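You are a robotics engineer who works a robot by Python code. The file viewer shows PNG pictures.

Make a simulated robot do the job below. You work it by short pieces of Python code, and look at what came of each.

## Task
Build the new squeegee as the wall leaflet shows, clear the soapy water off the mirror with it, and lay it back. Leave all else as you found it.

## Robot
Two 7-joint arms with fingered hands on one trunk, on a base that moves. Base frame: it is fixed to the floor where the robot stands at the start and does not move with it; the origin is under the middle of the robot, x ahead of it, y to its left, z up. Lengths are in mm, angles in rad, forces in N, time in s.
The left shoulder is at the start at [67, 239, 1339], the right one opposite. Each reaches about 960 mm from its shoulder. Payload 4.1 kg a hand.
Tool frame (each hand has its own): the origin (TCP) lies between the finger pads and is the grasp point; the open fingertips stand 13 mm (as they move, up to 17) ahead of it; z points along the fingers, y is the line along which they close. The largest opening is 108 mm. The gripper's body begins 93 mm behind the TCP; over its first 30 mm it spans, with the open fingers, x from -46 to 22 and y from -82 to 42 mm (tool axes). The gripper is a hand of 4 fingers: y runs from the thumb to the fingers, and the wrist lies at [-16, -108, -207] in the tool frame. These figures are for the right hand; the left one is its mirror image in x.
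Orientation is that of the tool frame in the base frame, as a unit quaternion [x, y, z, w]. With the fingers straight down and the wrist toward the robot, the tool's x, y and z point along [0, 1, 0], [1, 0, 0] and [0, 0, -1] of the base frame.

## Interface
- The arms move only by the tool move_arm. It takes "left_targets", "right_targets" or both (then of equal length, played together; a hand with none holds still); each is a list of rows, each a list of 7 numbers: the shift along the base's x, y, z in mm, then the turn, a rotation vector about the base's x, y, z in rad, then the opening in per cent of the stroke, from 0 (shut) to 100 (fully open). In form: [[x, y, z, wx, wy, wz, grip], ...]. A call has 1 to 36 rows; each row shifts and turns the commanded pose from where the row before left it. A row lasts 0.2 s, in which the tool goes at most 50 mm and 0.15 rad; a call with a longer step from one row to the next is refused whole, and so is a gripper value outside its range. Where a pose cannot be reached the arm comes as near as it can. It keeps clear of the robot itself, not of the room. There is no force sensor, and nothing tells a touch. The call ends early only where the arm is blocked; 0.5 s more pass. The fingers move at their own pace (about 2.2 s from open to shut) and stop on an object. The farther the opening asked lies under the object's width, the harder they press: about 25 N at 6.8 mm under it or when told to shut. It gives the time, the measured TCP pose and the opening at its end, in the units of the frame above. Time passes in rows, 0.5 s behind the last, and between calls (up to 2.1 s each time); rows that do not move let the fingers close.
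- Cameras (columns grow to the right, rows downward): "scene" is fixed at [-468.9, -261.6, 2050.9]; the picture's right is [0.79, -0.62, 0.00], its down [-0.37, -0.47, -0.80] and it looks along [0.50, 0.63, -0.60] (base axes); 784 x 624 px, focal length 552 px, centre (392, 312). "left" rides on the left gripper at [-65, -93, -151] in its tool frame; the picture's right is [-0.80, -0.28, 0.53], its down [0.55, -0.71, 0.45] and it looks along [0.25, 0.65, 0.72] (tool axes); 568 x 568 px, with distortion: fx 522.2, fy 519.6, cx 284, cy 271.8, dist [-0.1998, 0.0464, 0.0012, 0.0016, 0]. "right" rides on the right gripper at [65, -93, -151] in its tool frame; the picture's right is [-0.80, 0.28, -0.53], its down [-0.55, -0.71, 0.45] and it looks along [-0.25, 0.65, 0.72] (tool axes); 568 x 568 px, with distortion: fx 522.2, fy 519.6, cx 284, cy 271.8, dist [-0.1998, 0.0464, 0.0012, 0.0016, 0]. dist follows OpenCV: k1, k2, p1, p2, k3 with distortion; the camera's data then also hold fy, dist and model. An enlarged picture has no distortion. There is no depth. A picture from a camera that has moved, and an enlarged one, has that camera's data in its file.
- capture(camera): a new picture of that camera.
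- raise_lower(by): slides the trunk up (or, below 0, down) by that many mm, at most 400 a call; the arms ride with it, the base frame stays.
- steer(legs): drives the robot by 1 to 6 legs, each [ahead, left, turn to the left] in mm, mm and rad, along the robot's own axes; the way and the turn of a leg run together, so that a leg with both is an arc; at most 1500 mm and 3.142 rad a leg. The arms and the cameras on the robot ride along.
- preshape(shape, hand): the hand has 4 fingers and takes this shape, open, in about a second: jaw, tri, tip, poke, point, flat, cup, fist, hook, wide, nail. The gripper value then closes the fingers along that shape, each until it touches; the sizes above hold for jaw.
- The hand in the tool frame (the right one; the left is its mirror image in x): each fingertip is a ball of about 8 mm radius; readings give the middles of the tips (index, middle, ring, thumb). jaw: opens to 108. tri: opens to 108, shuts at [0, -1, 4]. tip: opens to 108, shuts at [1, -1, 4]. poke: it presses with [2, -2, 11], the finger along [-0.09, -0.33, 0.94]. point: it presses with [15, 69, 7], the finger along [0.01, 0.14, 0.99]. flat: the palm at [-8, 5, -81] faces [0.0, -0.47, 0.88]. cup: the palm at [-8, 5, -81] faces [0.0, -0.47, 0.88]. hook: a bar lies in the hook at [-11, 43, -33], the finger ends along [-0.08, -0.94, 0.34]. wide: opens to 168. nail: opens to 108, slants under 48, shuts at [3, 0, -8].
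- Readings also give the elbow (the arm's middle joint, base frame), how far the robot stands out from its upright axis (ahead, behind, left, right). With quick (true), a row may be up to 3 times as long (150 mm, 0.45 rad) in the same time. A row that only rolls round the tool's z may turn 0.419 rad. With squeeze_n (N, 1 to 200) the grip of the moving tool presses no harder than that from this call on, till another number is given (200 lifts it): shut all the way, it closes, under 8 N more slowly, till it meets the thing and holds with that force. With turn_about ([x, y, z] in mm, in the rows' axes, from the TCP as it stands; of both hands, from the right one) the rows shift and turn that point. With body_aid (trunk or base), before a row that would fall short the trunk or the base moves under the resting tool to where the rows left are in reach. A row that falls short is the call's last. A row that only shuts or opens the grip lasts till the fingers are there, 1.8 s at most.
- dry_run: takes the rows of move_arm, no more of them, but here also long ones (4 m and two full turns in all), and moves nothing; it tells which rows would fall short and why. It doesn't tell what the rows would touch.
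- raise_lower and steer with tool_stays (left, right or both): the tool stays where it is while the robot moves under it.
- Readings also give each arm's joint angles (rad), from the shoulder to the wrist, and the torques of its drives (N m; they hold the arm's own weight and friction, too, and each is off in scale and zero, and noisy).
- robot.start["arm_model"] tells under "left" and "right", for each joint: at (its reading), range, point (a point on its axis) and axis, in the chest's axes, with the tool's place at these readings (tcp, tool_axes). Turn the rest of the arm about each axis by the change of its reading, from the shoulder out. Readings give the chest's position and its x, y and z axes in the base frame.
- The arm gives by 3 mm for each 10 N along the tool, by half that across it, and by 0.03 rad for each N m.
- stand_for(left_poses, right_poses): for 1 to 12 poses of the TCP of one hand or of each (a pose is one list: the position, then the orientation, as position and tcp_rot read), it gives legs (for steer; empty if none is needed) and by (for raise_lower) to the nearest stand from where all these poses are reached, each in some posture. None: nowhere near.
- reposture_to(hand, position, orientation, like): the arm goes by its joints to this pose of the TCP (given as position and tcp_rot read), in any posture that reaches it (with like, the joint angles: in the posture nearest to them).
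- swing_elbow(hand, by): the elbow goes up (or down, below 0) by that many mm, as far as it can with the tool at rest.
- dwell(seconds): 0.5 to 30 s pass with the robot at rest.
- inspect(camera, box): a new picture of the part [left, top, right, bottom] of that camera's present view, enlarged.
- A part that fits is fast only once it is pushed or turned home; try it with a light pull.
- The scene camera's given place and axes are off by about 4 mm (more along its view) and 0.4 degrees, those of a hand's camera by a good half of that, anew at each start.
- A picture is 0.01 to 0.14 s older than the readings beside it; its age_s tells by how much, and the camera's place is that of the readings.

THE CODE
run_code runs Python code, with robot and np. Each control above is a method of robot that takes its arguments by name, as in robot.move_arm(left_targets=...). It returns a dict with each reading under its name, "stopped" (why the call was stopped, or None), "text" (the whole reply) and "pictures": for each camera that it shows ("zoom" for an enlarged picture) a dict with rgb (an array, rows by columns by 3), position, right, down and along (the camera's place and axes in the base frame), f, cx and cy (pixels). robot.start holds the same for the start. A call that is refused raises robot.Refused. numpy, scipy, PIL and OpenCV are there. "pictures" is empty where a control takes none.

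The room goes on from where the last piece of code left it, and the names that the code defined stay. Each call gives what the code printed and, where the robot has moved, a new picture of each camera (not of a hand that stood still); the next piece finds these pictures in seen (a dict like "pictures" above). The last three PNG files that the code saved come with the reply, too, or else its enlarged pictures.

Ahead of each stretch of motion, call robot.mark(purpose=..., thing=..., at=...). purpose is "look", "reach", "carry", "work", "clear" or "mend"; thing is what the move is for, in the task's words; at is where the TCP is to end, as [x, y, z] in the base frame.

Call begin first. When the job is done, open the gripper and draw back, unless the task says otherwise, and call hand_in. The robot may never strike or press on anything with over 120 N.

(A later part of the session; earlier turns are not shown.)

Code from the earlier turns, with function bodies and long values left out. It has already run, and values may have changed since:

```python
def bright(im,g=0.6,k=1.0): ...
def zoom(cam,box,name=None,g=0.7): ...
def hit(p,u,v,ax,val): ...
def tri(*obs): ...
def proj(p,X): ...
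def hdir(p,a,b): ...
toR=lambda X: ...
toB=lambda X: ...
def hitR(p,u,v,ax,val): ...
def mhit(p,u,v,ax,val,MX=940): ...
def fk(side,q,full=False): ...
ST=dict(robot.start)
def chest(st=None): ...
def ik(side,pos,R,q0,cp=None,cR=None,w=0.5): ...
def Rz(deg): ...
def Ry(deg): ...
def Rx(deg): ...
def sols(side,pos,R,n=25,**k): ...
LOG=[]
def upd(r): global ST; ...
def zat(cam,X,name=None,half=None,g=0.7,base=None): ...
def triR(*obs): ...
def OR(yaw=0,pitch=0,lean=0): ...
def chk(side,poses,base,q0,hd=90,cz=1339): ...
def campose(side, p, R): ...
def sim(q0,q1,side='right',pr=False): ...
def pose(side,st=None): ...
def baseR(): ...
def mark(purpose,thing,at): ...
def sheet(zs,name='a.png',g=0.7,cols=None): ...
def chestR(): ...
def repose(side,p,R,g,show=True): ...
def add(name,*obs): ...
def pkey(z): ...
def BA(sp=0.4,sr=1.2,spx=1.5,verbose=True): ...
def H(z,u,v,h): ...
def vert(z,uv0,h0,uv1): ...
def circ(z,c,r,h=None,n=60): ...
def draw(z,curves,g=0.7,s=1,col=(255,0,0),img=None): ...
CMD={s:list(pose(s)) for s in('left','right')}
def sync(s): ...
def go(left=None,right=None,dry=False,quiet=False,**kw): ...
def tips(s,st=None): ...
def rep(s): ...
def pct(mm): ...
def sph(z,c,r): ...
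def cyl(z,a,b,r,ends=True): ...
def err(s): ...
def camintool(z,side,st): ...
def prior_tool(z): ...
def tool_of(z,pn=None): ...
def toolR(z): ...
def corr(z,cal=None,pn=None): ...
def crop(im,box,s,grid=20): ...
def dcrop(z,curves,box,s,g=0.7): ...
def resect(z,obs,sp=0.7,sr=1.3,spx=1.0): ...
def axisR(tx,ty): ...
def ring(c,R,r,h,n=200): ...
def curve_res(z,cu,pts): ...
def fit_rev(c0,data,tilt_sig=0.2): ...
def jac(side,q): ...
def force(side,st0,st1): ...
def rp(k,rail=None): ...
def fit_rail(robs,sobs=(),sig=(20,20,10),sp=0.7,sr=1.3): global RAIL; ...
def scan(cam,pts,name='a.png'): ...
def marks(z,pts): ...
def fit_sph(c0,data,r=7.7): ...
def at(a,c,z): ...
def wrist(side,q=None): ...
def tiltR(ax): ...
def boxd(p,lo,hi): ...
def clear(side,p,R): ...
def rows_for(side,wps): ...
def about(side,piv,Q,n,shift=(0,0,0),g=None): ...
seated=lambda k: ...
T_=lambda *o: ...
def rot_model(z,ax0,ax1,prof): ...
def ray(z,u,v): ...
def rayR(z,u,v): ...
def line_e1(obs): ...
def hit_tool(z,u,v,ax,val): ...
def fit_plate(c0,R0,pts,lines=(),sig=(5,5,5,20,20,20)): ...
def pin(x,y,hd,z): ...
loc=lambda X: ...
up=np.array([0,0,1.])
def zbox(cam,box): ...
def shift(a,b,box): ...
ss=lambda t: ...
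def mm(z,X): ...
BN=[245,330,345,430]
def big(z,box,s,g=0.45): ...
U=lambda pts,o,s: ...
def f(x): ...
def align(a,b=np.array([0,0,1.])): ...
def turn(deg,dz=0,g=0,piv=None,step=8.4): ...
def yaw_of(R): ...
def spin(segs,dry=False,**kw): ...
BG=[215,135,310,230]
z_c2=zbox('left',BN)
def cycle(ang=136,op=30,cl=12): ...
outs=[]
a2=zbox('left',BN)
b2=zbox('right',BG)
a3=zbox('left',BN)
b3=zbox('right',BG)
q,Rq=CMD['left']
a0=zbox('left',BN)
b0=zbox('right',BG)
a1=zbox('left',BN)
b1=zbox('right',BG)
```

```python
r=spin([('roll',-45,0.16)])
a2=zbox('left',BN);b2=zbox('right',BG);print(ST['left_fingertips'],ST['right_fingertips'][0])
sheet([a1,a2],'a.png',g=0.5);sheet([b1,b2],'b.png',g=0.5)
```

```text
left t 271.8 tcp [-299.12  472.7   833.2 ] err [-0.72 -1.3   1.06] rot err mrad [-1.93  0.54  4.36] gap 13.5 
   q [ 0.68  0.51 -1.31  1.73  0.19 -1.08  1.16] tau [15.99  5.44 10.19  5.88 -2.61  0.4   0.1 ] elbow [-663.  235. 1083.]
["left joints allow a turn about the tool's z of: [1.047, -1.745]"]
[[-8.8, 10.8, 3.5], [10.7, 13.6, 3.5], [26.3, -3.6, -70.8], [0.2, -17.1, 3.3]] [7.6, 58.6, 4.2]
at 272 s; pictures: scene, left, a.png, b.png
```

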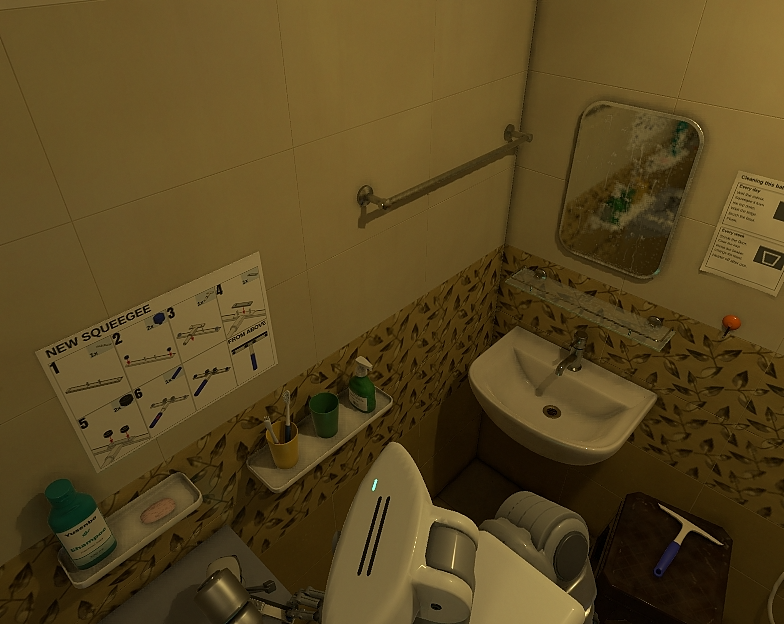

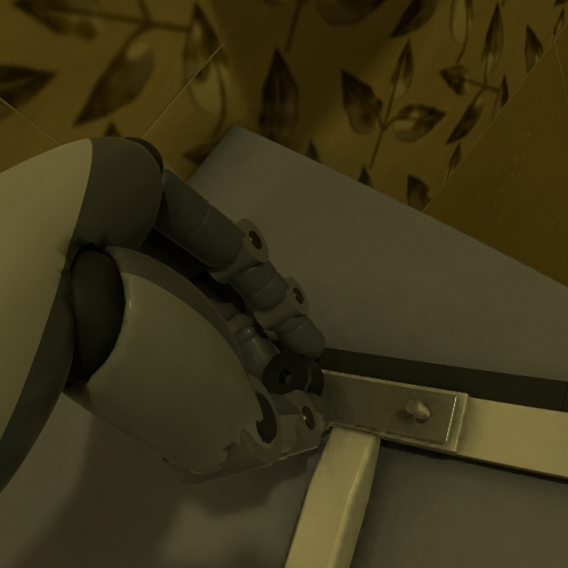

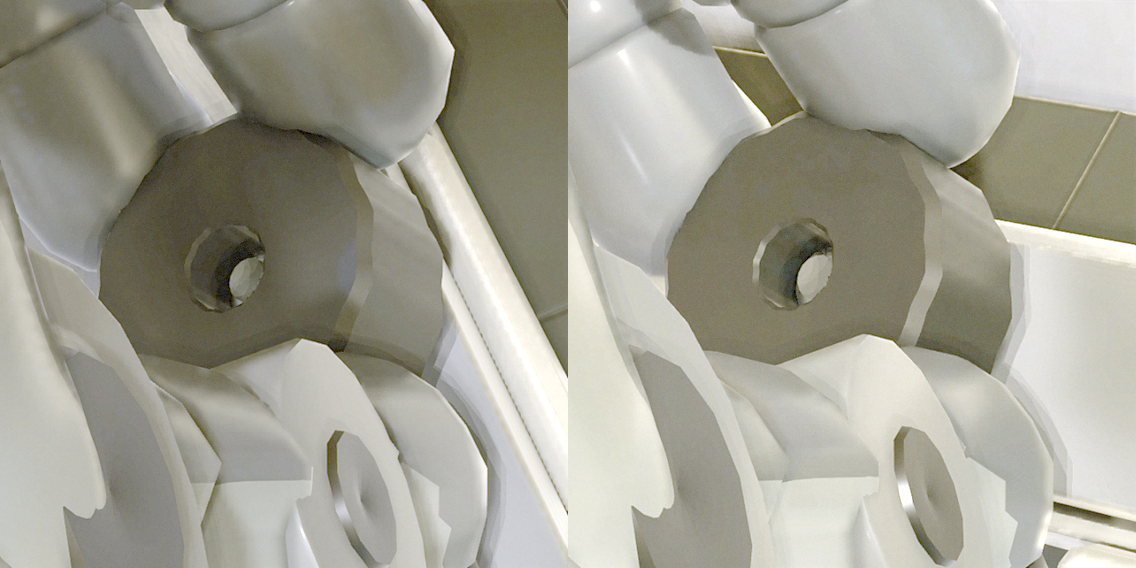

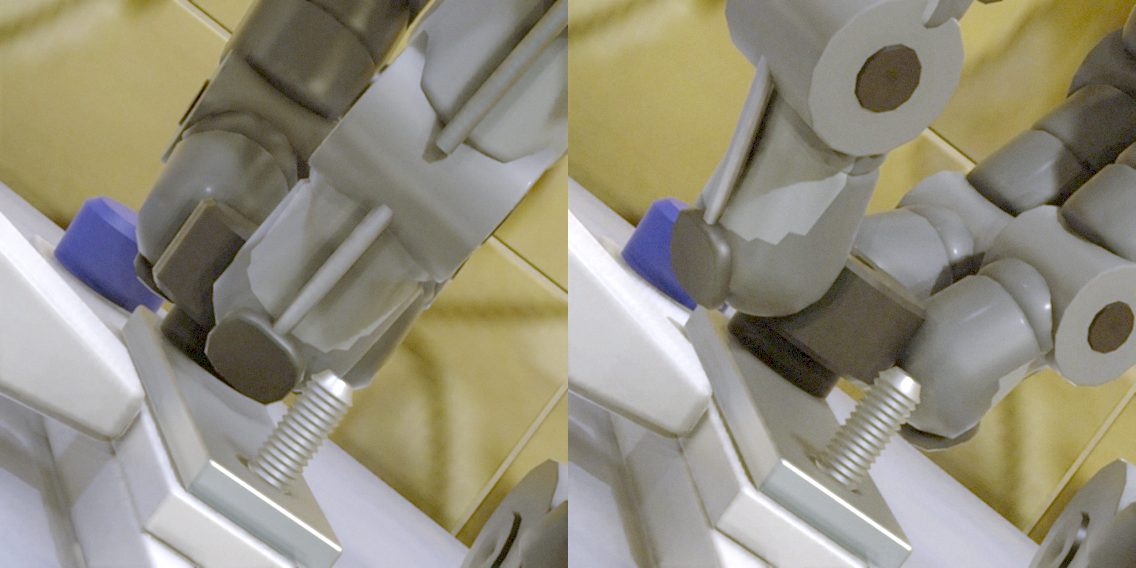

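```python
bprev=b3
r=spin([('roll',-51,0.16)])
a3=zbox('left',BN);b3=zbox('right',BG);print(ST['left_fingertips'],ST['right_fingertips'][0])
sheet([a2,a3],'a.png',g=0.5);sheet([big(b,[90,200,390,568],2,0.55) for b in (outs[-1][1],bprev,b3)],'b.png')
```

```text
left t 273.5 tcp [-301.75  474.72  831.4 ] err [-2.78  0.06 -0.74] rot err mrad [-0.95 -7.15  2.68] gap 13.6 
   q [ 1.1   0.65 -1.74  1.66  0.93 -0.37  0.3 ] tau [20.02  7.14 10.94  2.02 -1.66  1.12 -0.01] elbow [-672.  322. 1216.]
["left joints allow a turn about the tool's z of: [0.0, -2.618]"]
[[-10.3, 11.5, 4.9], [8.4, 13.7, 4.2], [26.3, -3.6, -70.8], [-0.4, -16.1, 3.7]] [9.2, 59.2, 4.9]
at 274 s; pictures: scene, left, a.png, b.png
```

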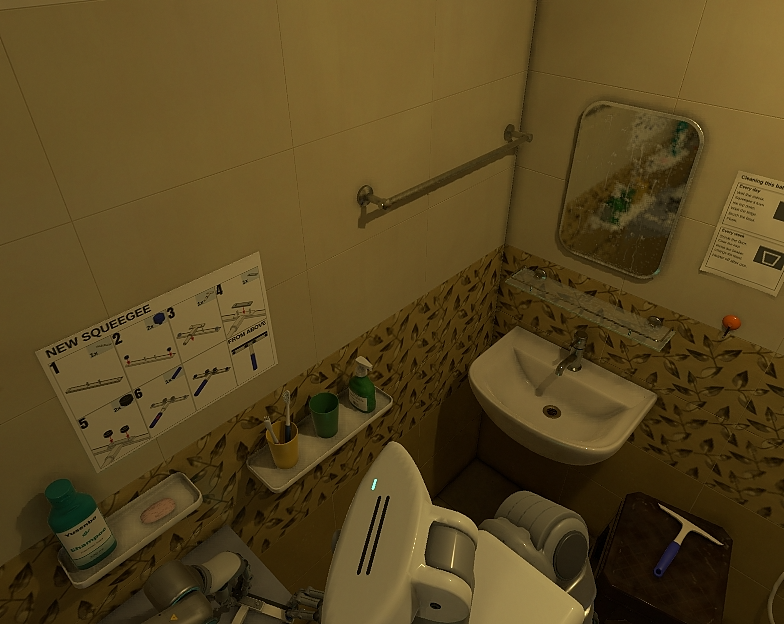

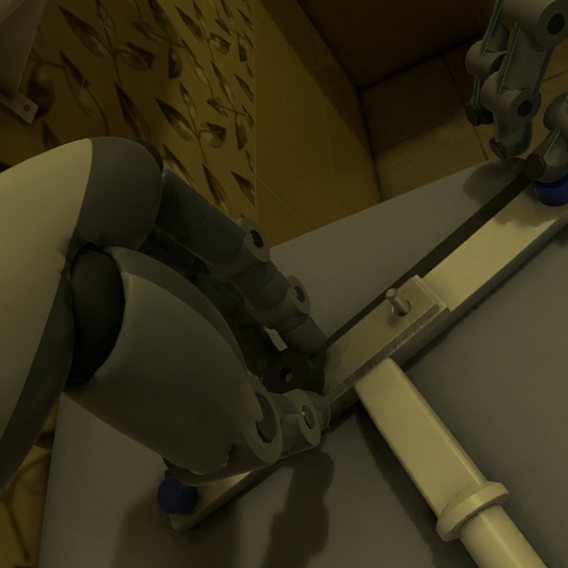

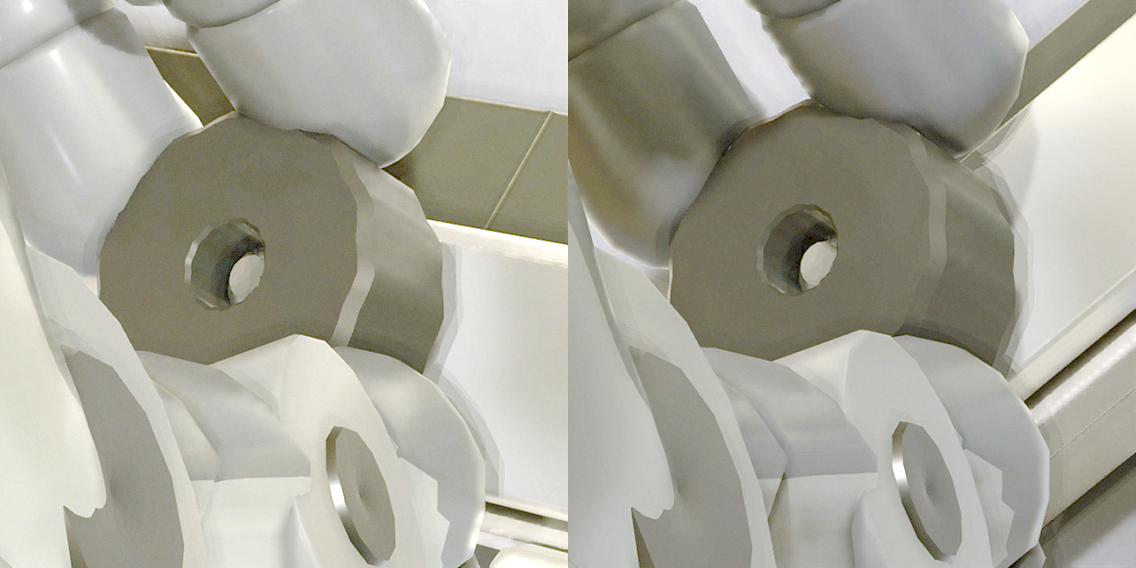

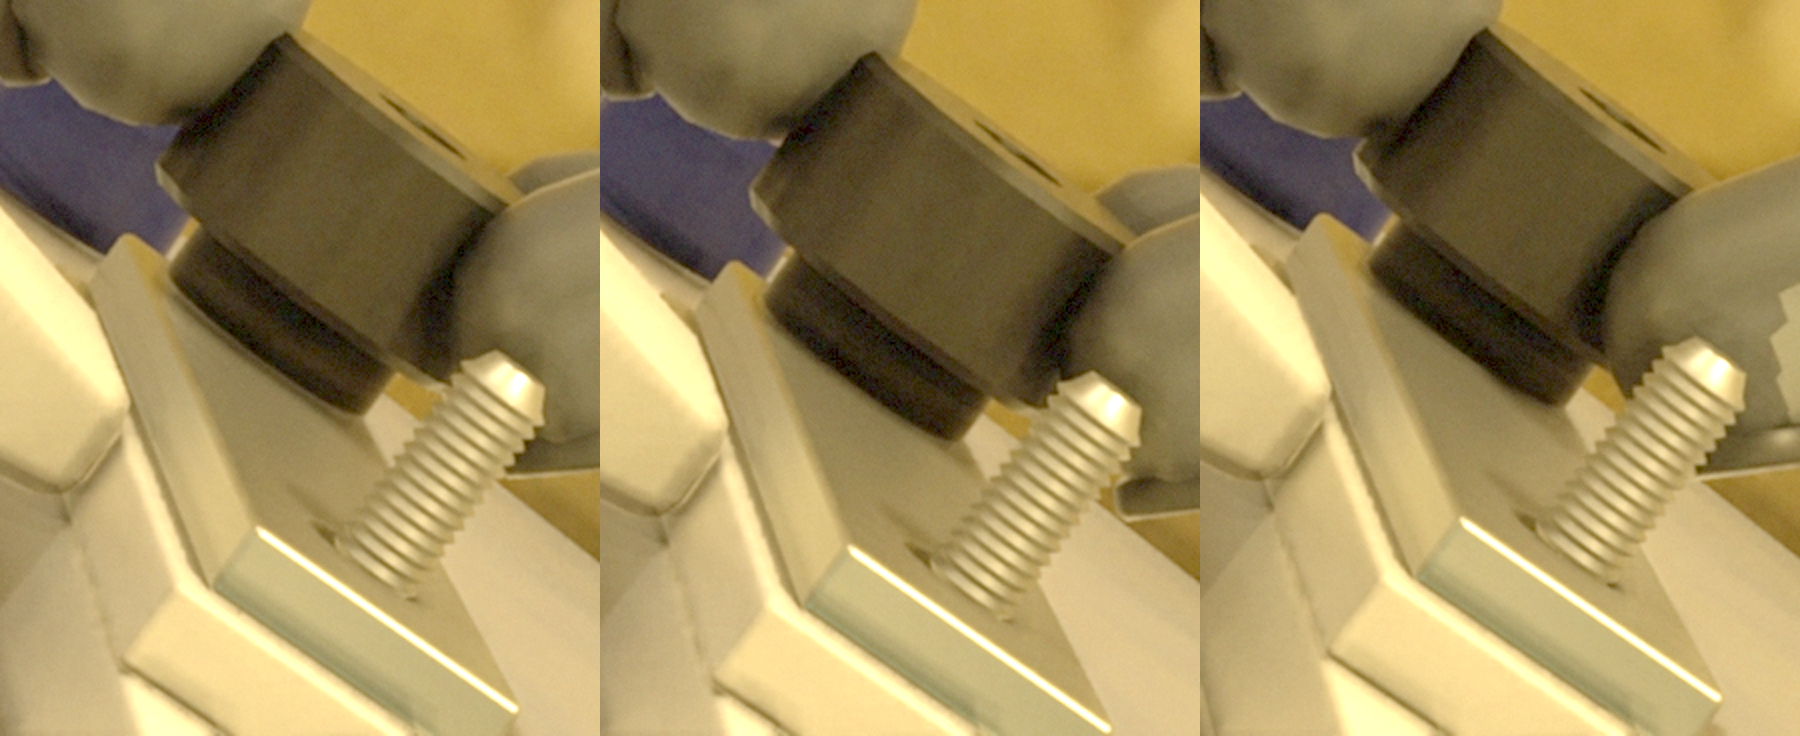

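```python
r=spin([('g',pct(30)),('roll',136,0.3),('g',pct(11))])
a0=zbox('left',BN);b0=zbox('right',BG);print(ST['left_fingertips'])
r=spin([('roll',-56,0.165)])
a1=zbox('left',BN);b1=zbox('right',BG);print(ST['left_fingertips'],ST['right_fingertips'][0])
sheet([a0,a1],'a.png',g=0.5);sheet([b0,b1],'b.png',g=0.5)
```

```text
left t 278.3 tcp [-298.55  475.15  833.2 ] err [-1.43  0.69  1.06] rot err mrad [4.47 0.01 3.77] gap 14.1 
   q [ 0.59 -0.02 -0.97  1.28 -0.09 -1.94  2.08] tau [15.19 -2.83  3.93  7.21 -2.12 -0.51  0.09] elbow [-474.  199. 1029.]
["left joints allow a turn about the tool's z of: [2.443, -0.175]"]
[[-9.4, 12.5, 4.7], [9.6, 13.7, 4.1], [27.2, -6.2, -64.6], [-0.4, -16.1, 3.7]]
left t 280.0 tcp [-299.29  473.54  831.9 ] err [-1.39 -0.39 -0.24] rot err mrad [ 2.   -0.04  3.57] gap 13.2 
   q [ 0.59  0.33 -1.2   1.66  0.01 -1.45  1.48] tau [14.76  1.48  7.16  6.78 -2.18  0.25  0.17] elbow [-605.  207. 1038.]
["left joints allow a turn about the tool's z of: [1.571, -1.222]"]
[[-9.3, 13.2, 3.9], [9.6, 12.8, 4.0], [26.9, -5.5, -71.7], [-0.4, -16.1, 3.7]] [8.0, 58.5, 4.8]
at 280 s; pictures: scene, left, a.png, b.png
```

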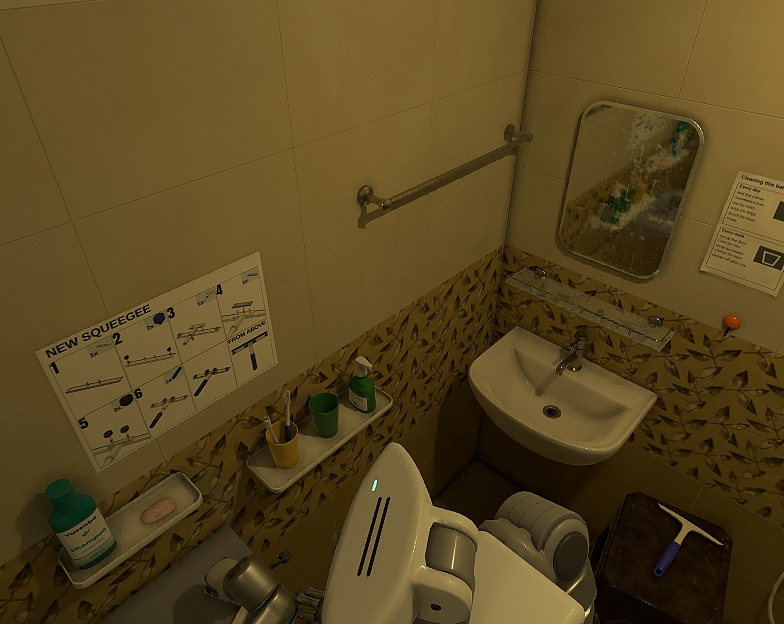

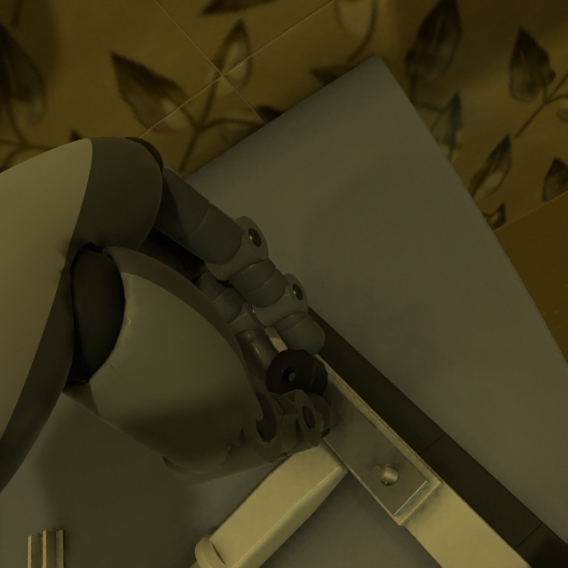

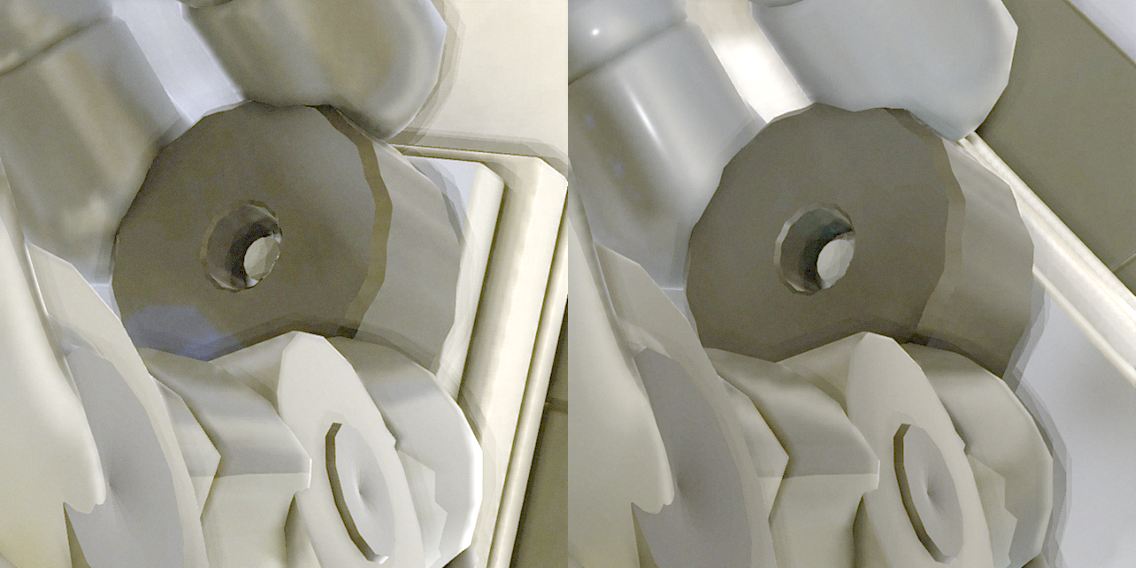

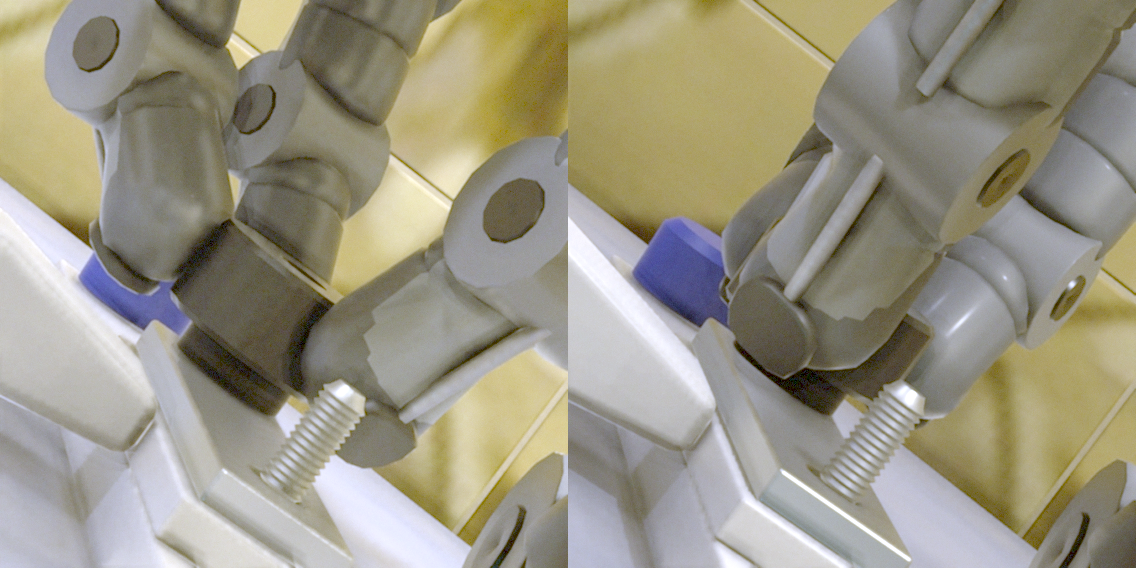

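```python
r=spin([('roll',-40,0.175)])
a2=zbox('left',BN);b2=zbox('right',BG);T=np.array(ST['left_fingertips']);print(T.tolist(),ST['right_fingertips'][0])
sheet([a1,a2],'a.png',g=0.5);sheet([b1,b2],'b.png',g=0.5)
```

```text
left t 281.3 tcp [-300.85  473.97  832.6 ] err [-2.28 -0.13  0.46] rot err mrad [-0.73 -1.86  9.46] gap 13.0 
   q [ 0.72  0.56 -1.34  1.74  0.27 -0.94  1.01] tau [15.46  5.72  9.72  5.87 -1.91  0.59 -0.05] elbow [-676.  245. 1099.]
["left joints allow a turn about the tool's z of: [0.873, -1.92]"]
[[-9.6, 14.3, 5.8], [9.6, 12.8, 4.0], [26.9, -5.5, -71.7], [-0.4, -16.1, 3.7]] [9.5, 58.3, 3.9]
at 281 s; pictures: scene, left, a.png, b.png
```

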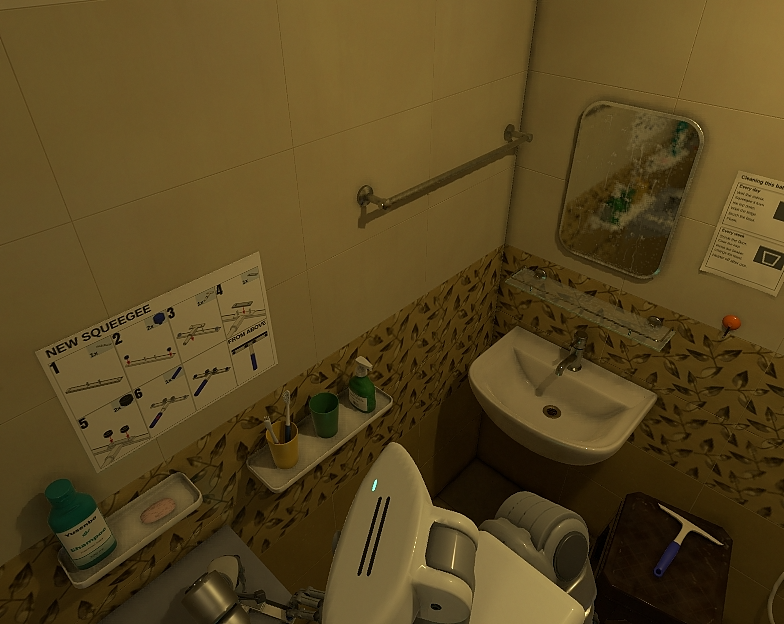

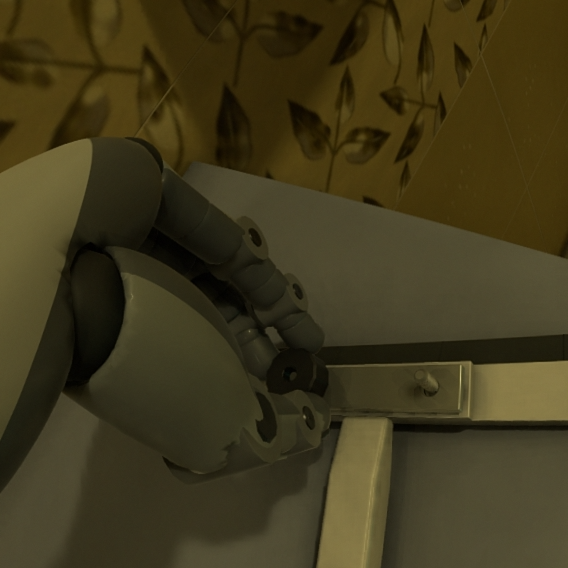

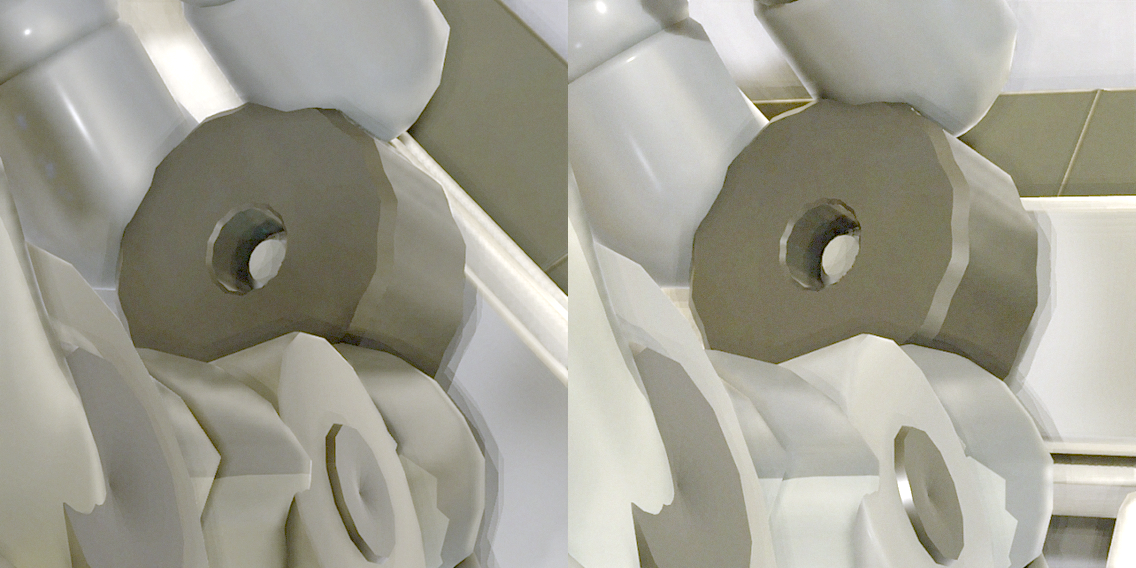

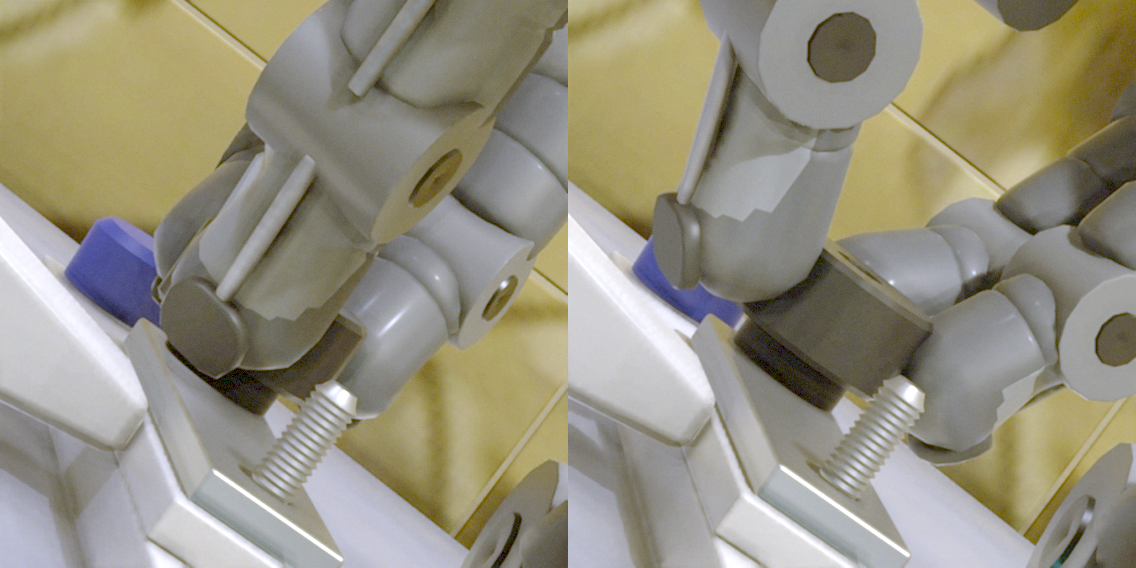

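```python
bprev2=b3
r=spin([('roll',-40,0.175)])
a3=zbox('left',BN);b3=zbox('right',BG);T=np.array(ST['left_fingertips']);print(T.tolist(),ST['right_fingertips'][0])
sheet([a2,a3],'a.png',g=0.5);sheet([big(b,[90,200,390,568],2,0.55) for b in (bprev,bprev2,b3)],'b.png')
```

```text
left t 283.5 tcp [-301.65  474.7   832.3 ] err [-2.68  0.05  0.16] rot err mrad [-1.13 -4.33  4.36] gap 13.9 
   q [ 1.1   0.64 -1.74  1.66  0.92 -0.37  0.3 ] tau [17.98  5.7   9.86  4.45 -1.14  1.43  0.26] elbow [-672.  319. 1216.]
["left joints allow a turn about the tool's z of: [0.0, -2.618]"]
[[-10.9, 13.0, 4.7], [10.2, 11.5, 3.8], [26.9, -5.5, -71.7], [-0.4, -16.1, 3.7]] [7.8, 58.0, 4.5]
at 283 s; pictures: scene, left, a.png, b.png
```

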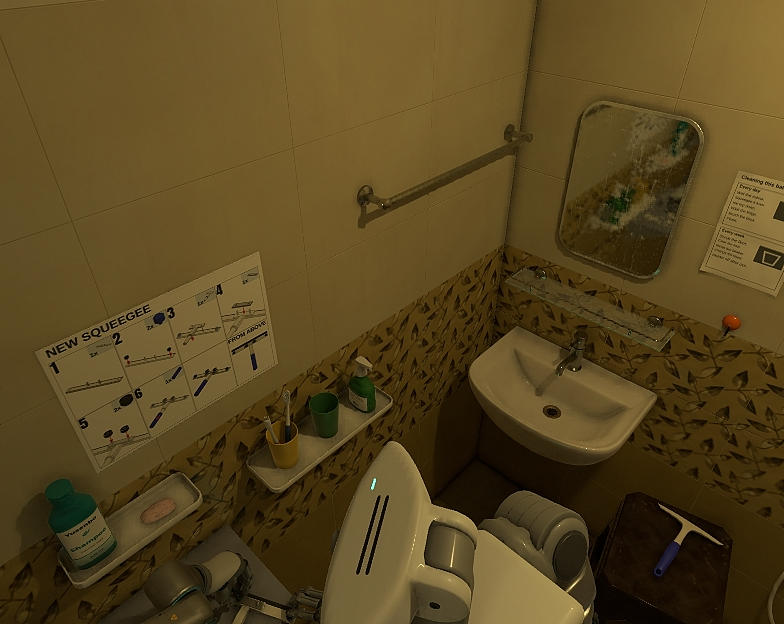

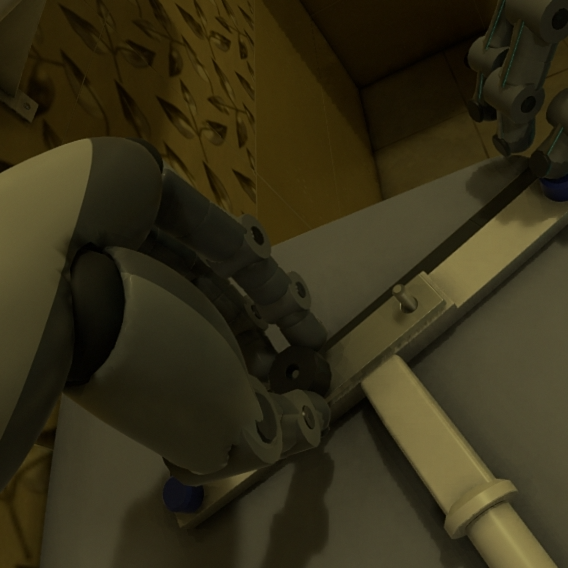

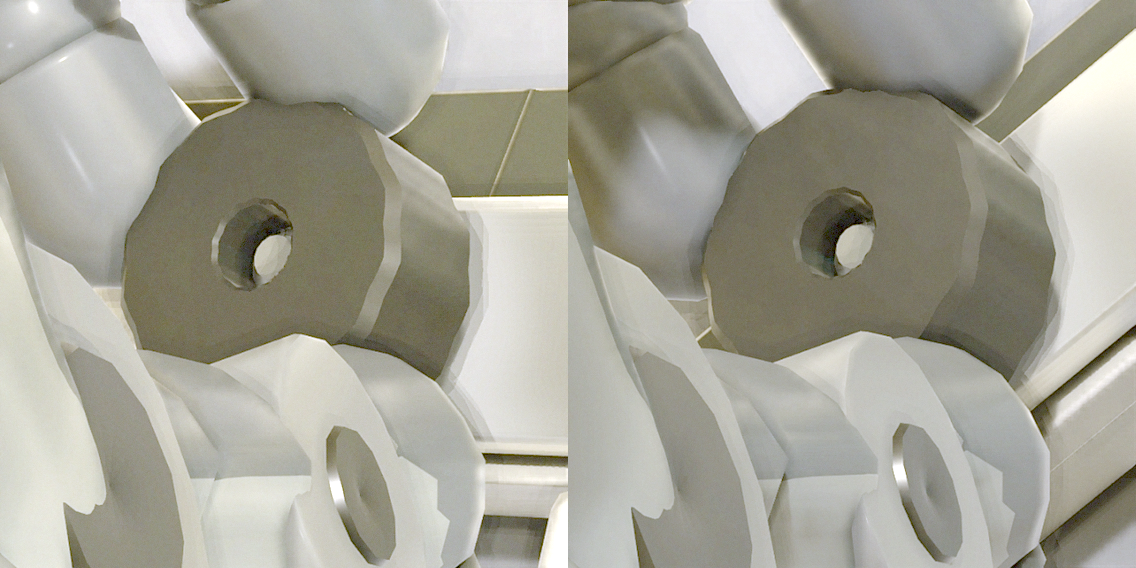

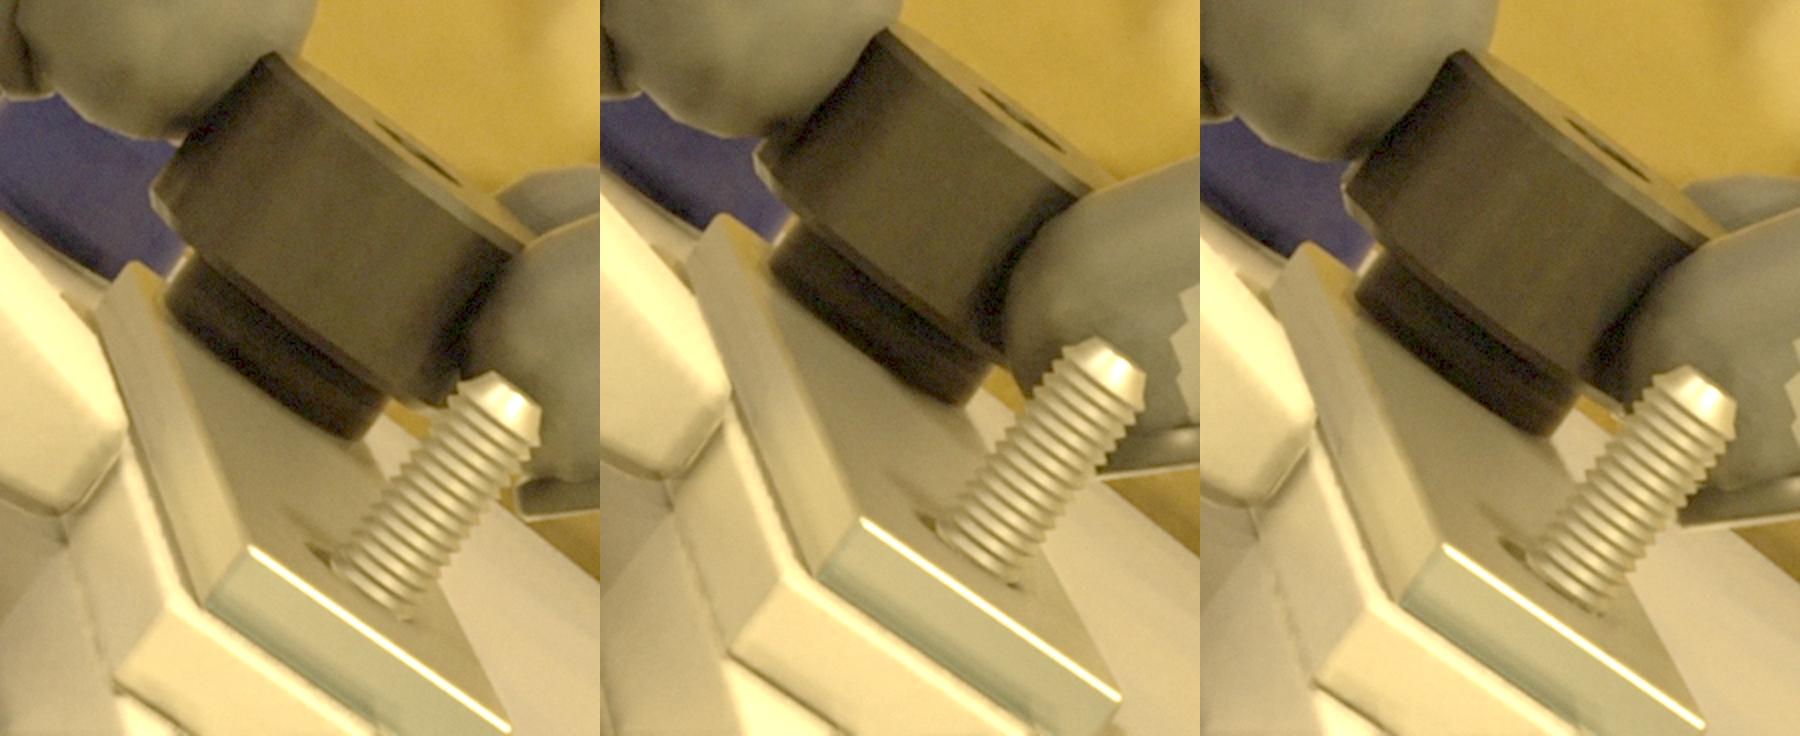

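```python
ims=[]
for z,(u,v) in [(z_c2,(252,213)),(outs[0][0],(243,227)),(outs[2][0],(244,222)),(outs[4][0],(253,243)),(a3,(267,233))]:
    ims.append(big(z,[u-60,v-60,u+60,v+60],3,0.5))
sheet(ims,'a.png')
E=[l for l in LOG if 'left_joint angles' in l and abs(l['left_joint angles'][0]-1.1)<0.06 and abs(l['left_joint angles'][5]+0.37)<0.07 and l['clock']>214]
seen_=set()
for l in E:
    if l['clock'] in seen_: continue
    seen_.add(l['clock']);print(l['clock'],l['left_joint torques'],l['right_joint torques'])
```

```text
217.8 [19.59, 6.74, 9.34, 2.71, -1.22, 1.25, 0.02] [-3.4, 0.07, -1.03, 4.3, -0.64, -0.99, -0.07]
224.7 [19.13, 6.45, 9.61, 2.34, -1.37, 0.98, 0.02] [-3.59, -0.03, -1.32, 4.33, -0.62, -0.77, -0.05]
231.7 [18.38, 5.87, 9.69, 3.16, -1.21, 1.05, 0.21] [-3.37, -0.15, -1.53, 4.26, -0.61, -0.88, -0.07]
238.8 [18.49, 6.88, 9.84, 2.52, -1.72, 0.58, 0.19] [-3.24, 0.02, -1.28, 4.18, -0.64, -0.76, -0.06]
246.2 [19.03, 6.34, 10.64, 2.29, -1.34, 1.04, 0.06] [-3.18, -0.11, -1.12, 4.22, -0.66, -0.93, -0.07]
253.1 [18.77, 7.19, 9.94, 1.91, -1.54, 1.01, -0.04] [-3.38, 0.01, -1.42, 4.56, -0.63, -0.77, -0.07]
263.1 [18.22, 6.04, 9.13, 2.93, -1.15, 1.0, 0.13] [-2.84, -0.35, -1.25, 4.11, -0.66, -0.88, -0.08]
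273.5 [20.02, 7.14, 10.94, 2.02, -1.66, 1.12, -0.01] [-3.86, 0.08, -1.03, 4.41, -0.64, -0.86, -0.07]
283.5 [17.98, 5.7, 9.86, 4.45, -1.14, 1.43, 0.26] [-3.93, -0.97, -0.71, 4.05, -0.66, -0.8, -0.11]
at 283 s; pictures: a.png
```

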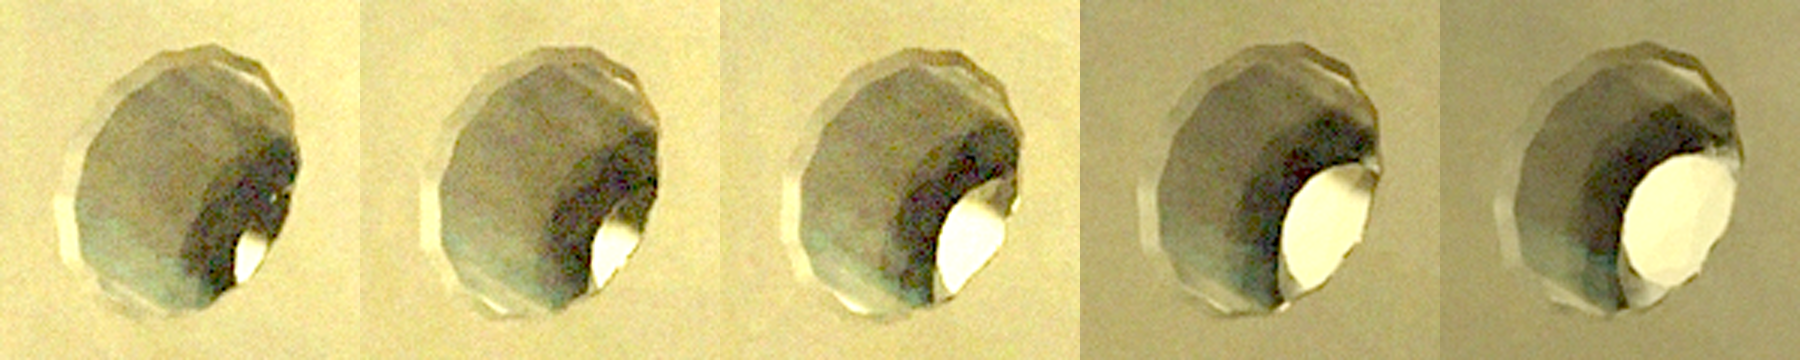

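```python
r=spin([('g',pct(30)),('roll',90,0.3),('g',pct(10))])
a0=zbox('left',BN);b0=zbox('right',BG);print(ST['left_fingertips'],ST['right_joint torques']);st0=dict(ST)
r=spin([('roll',-39,0.14)])
a1=zbox('left',BN);b1=zbox('right',BG);print(ST['left_fingertips'],ST['right_fingertips'][0],ST['right_joint torques'],force('right',st0,ST))
sheet([a0,a1],'a.png',g=0.5);sheet([b0,b1],'b.png',g=0.5)
```

```text
left t 287.6 tcp [-298.05  473.05  832.  ] err [-0.32 -0.92 -0.14] rot err mrad [ 2.26 -3.86  3.66] gap 15.7 
   q [ 0.58  0.27 -1.17  1.61 -0.03 -1.56  1.59] tau [15.43  0.83  8.02  6.82 -2.65  0.08  0.09] elbow [-583.  204. 1030.]
["left joints allow a turn about the tool's z of: [1.745, -1.047]"]
[[-9.3, 13.1, 2.1], [9.6, 15.1, 4.2], [26.7, -8.3, -64.8], [0.3, -14.7, 2.0]] [-3.66, 0.17, -0.56, 4.05, -0.63, -0.95, -0.13]
left t 289.1 tcp [-300.23  473.38  832.2 ] err [-1.83 -0.63  0.06] rot err mrad [ 4.39  0.84 10.56] gap 15.1 
   q [ 0.67  0.5  -1.29  1.73  0.17 -1.09  1.15] tau [15.68  5.42 10.36  6.04 -2.77  0.01 -0.11] elbow [-662.  227. 1074.]
["left joints allow a turn about the tool's z of: [1.047, -1.745]"]
[[-7.5, 11.4, 2.8], [9.6, 15.1, 4.2], [26.8, -4.2, -71.1], [0.1, -13.7, 2.0]] [7.7, 59.4, 4.0] [-3.96, 0.45, -0.34, 5.07, -0.59, -1.01, -0.07] [-1.2   1.67 -1.56]
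at 289 s; pictures: scene, left, a.png, b.png
```

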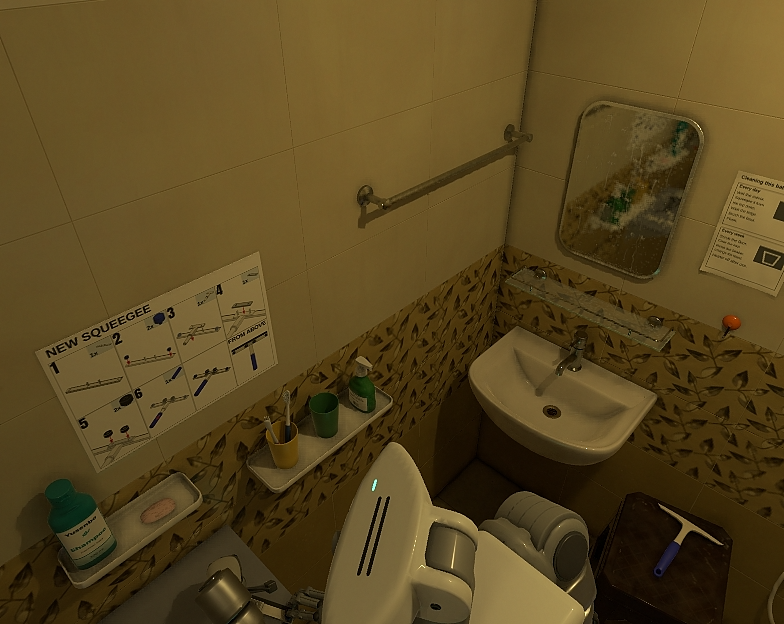

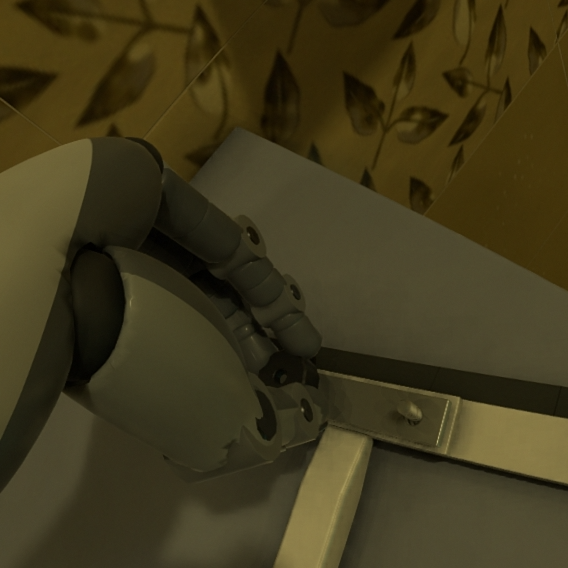

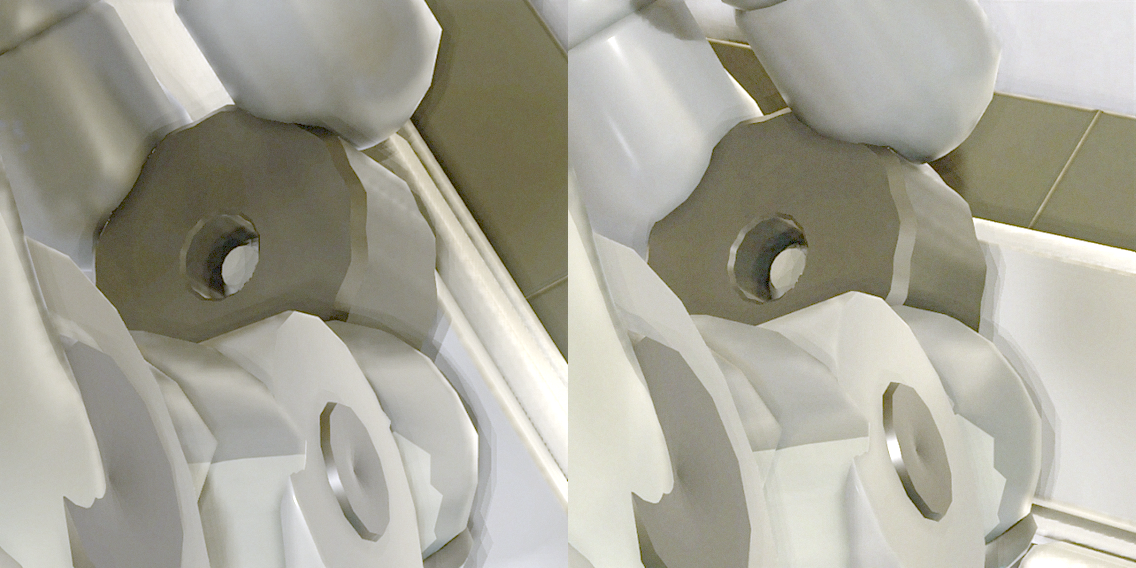

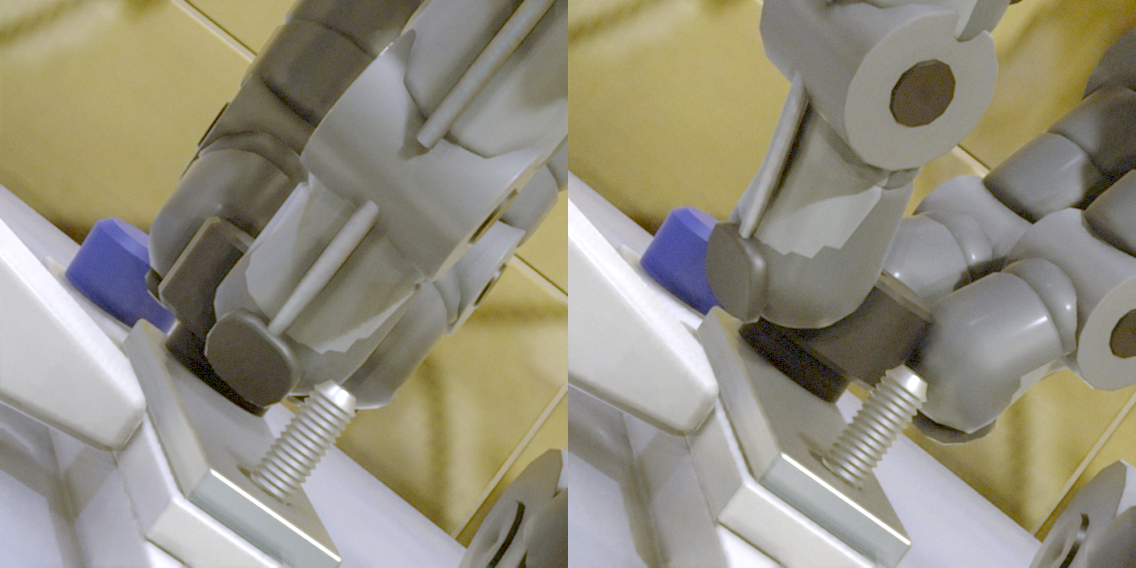

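```python
a_prev=a3;b_prev=b3
r=spin([('roll',-51,0.15)])
a3=zbox('left',BN);b3=zbox('right',BG);print(ST['left_fingertips'],ST['right_fingertips'][0],ST['right_joint torques'],force('right',st0,ST))
sheet([a1,a3],'a.png',g=0.5);sheet([big(b,[90,200,390,568],2,0.55) for b in (bprev2,b_prev,b3)],'b.png')
```

```text
left t 290.8 tcp [-299.58  475.    830.9 ] err [-0.62  0.34 -1.24] rot err mrad [-6.59 -7.52 14.33] gap 16.1 
   q [ 1.09  0.65 -1.72  1.66  0.93 -0.38  0.29] tau [18.2   6.73  9.46  4.05 -1.14  0.76 -0.07] elbow [-674.  322. 1211.]
["left joints allow a turn about the tool's z of: [0.0, -2.618]"]
[[-9.1, 15.2, 3.9], [10.4, 14.4, 2.9], [26.8, -4.2, -71.1], [0.1, -13.7, 2.0]] [9.3, 57.6, 5.0] [-2.97, 0.05, -0.17, 4.14, -0.53, -1.05, -0.05] [ 0.26 -1.27  0.63]
at 291 s; pictures: scene, left, a.png, b.png
```

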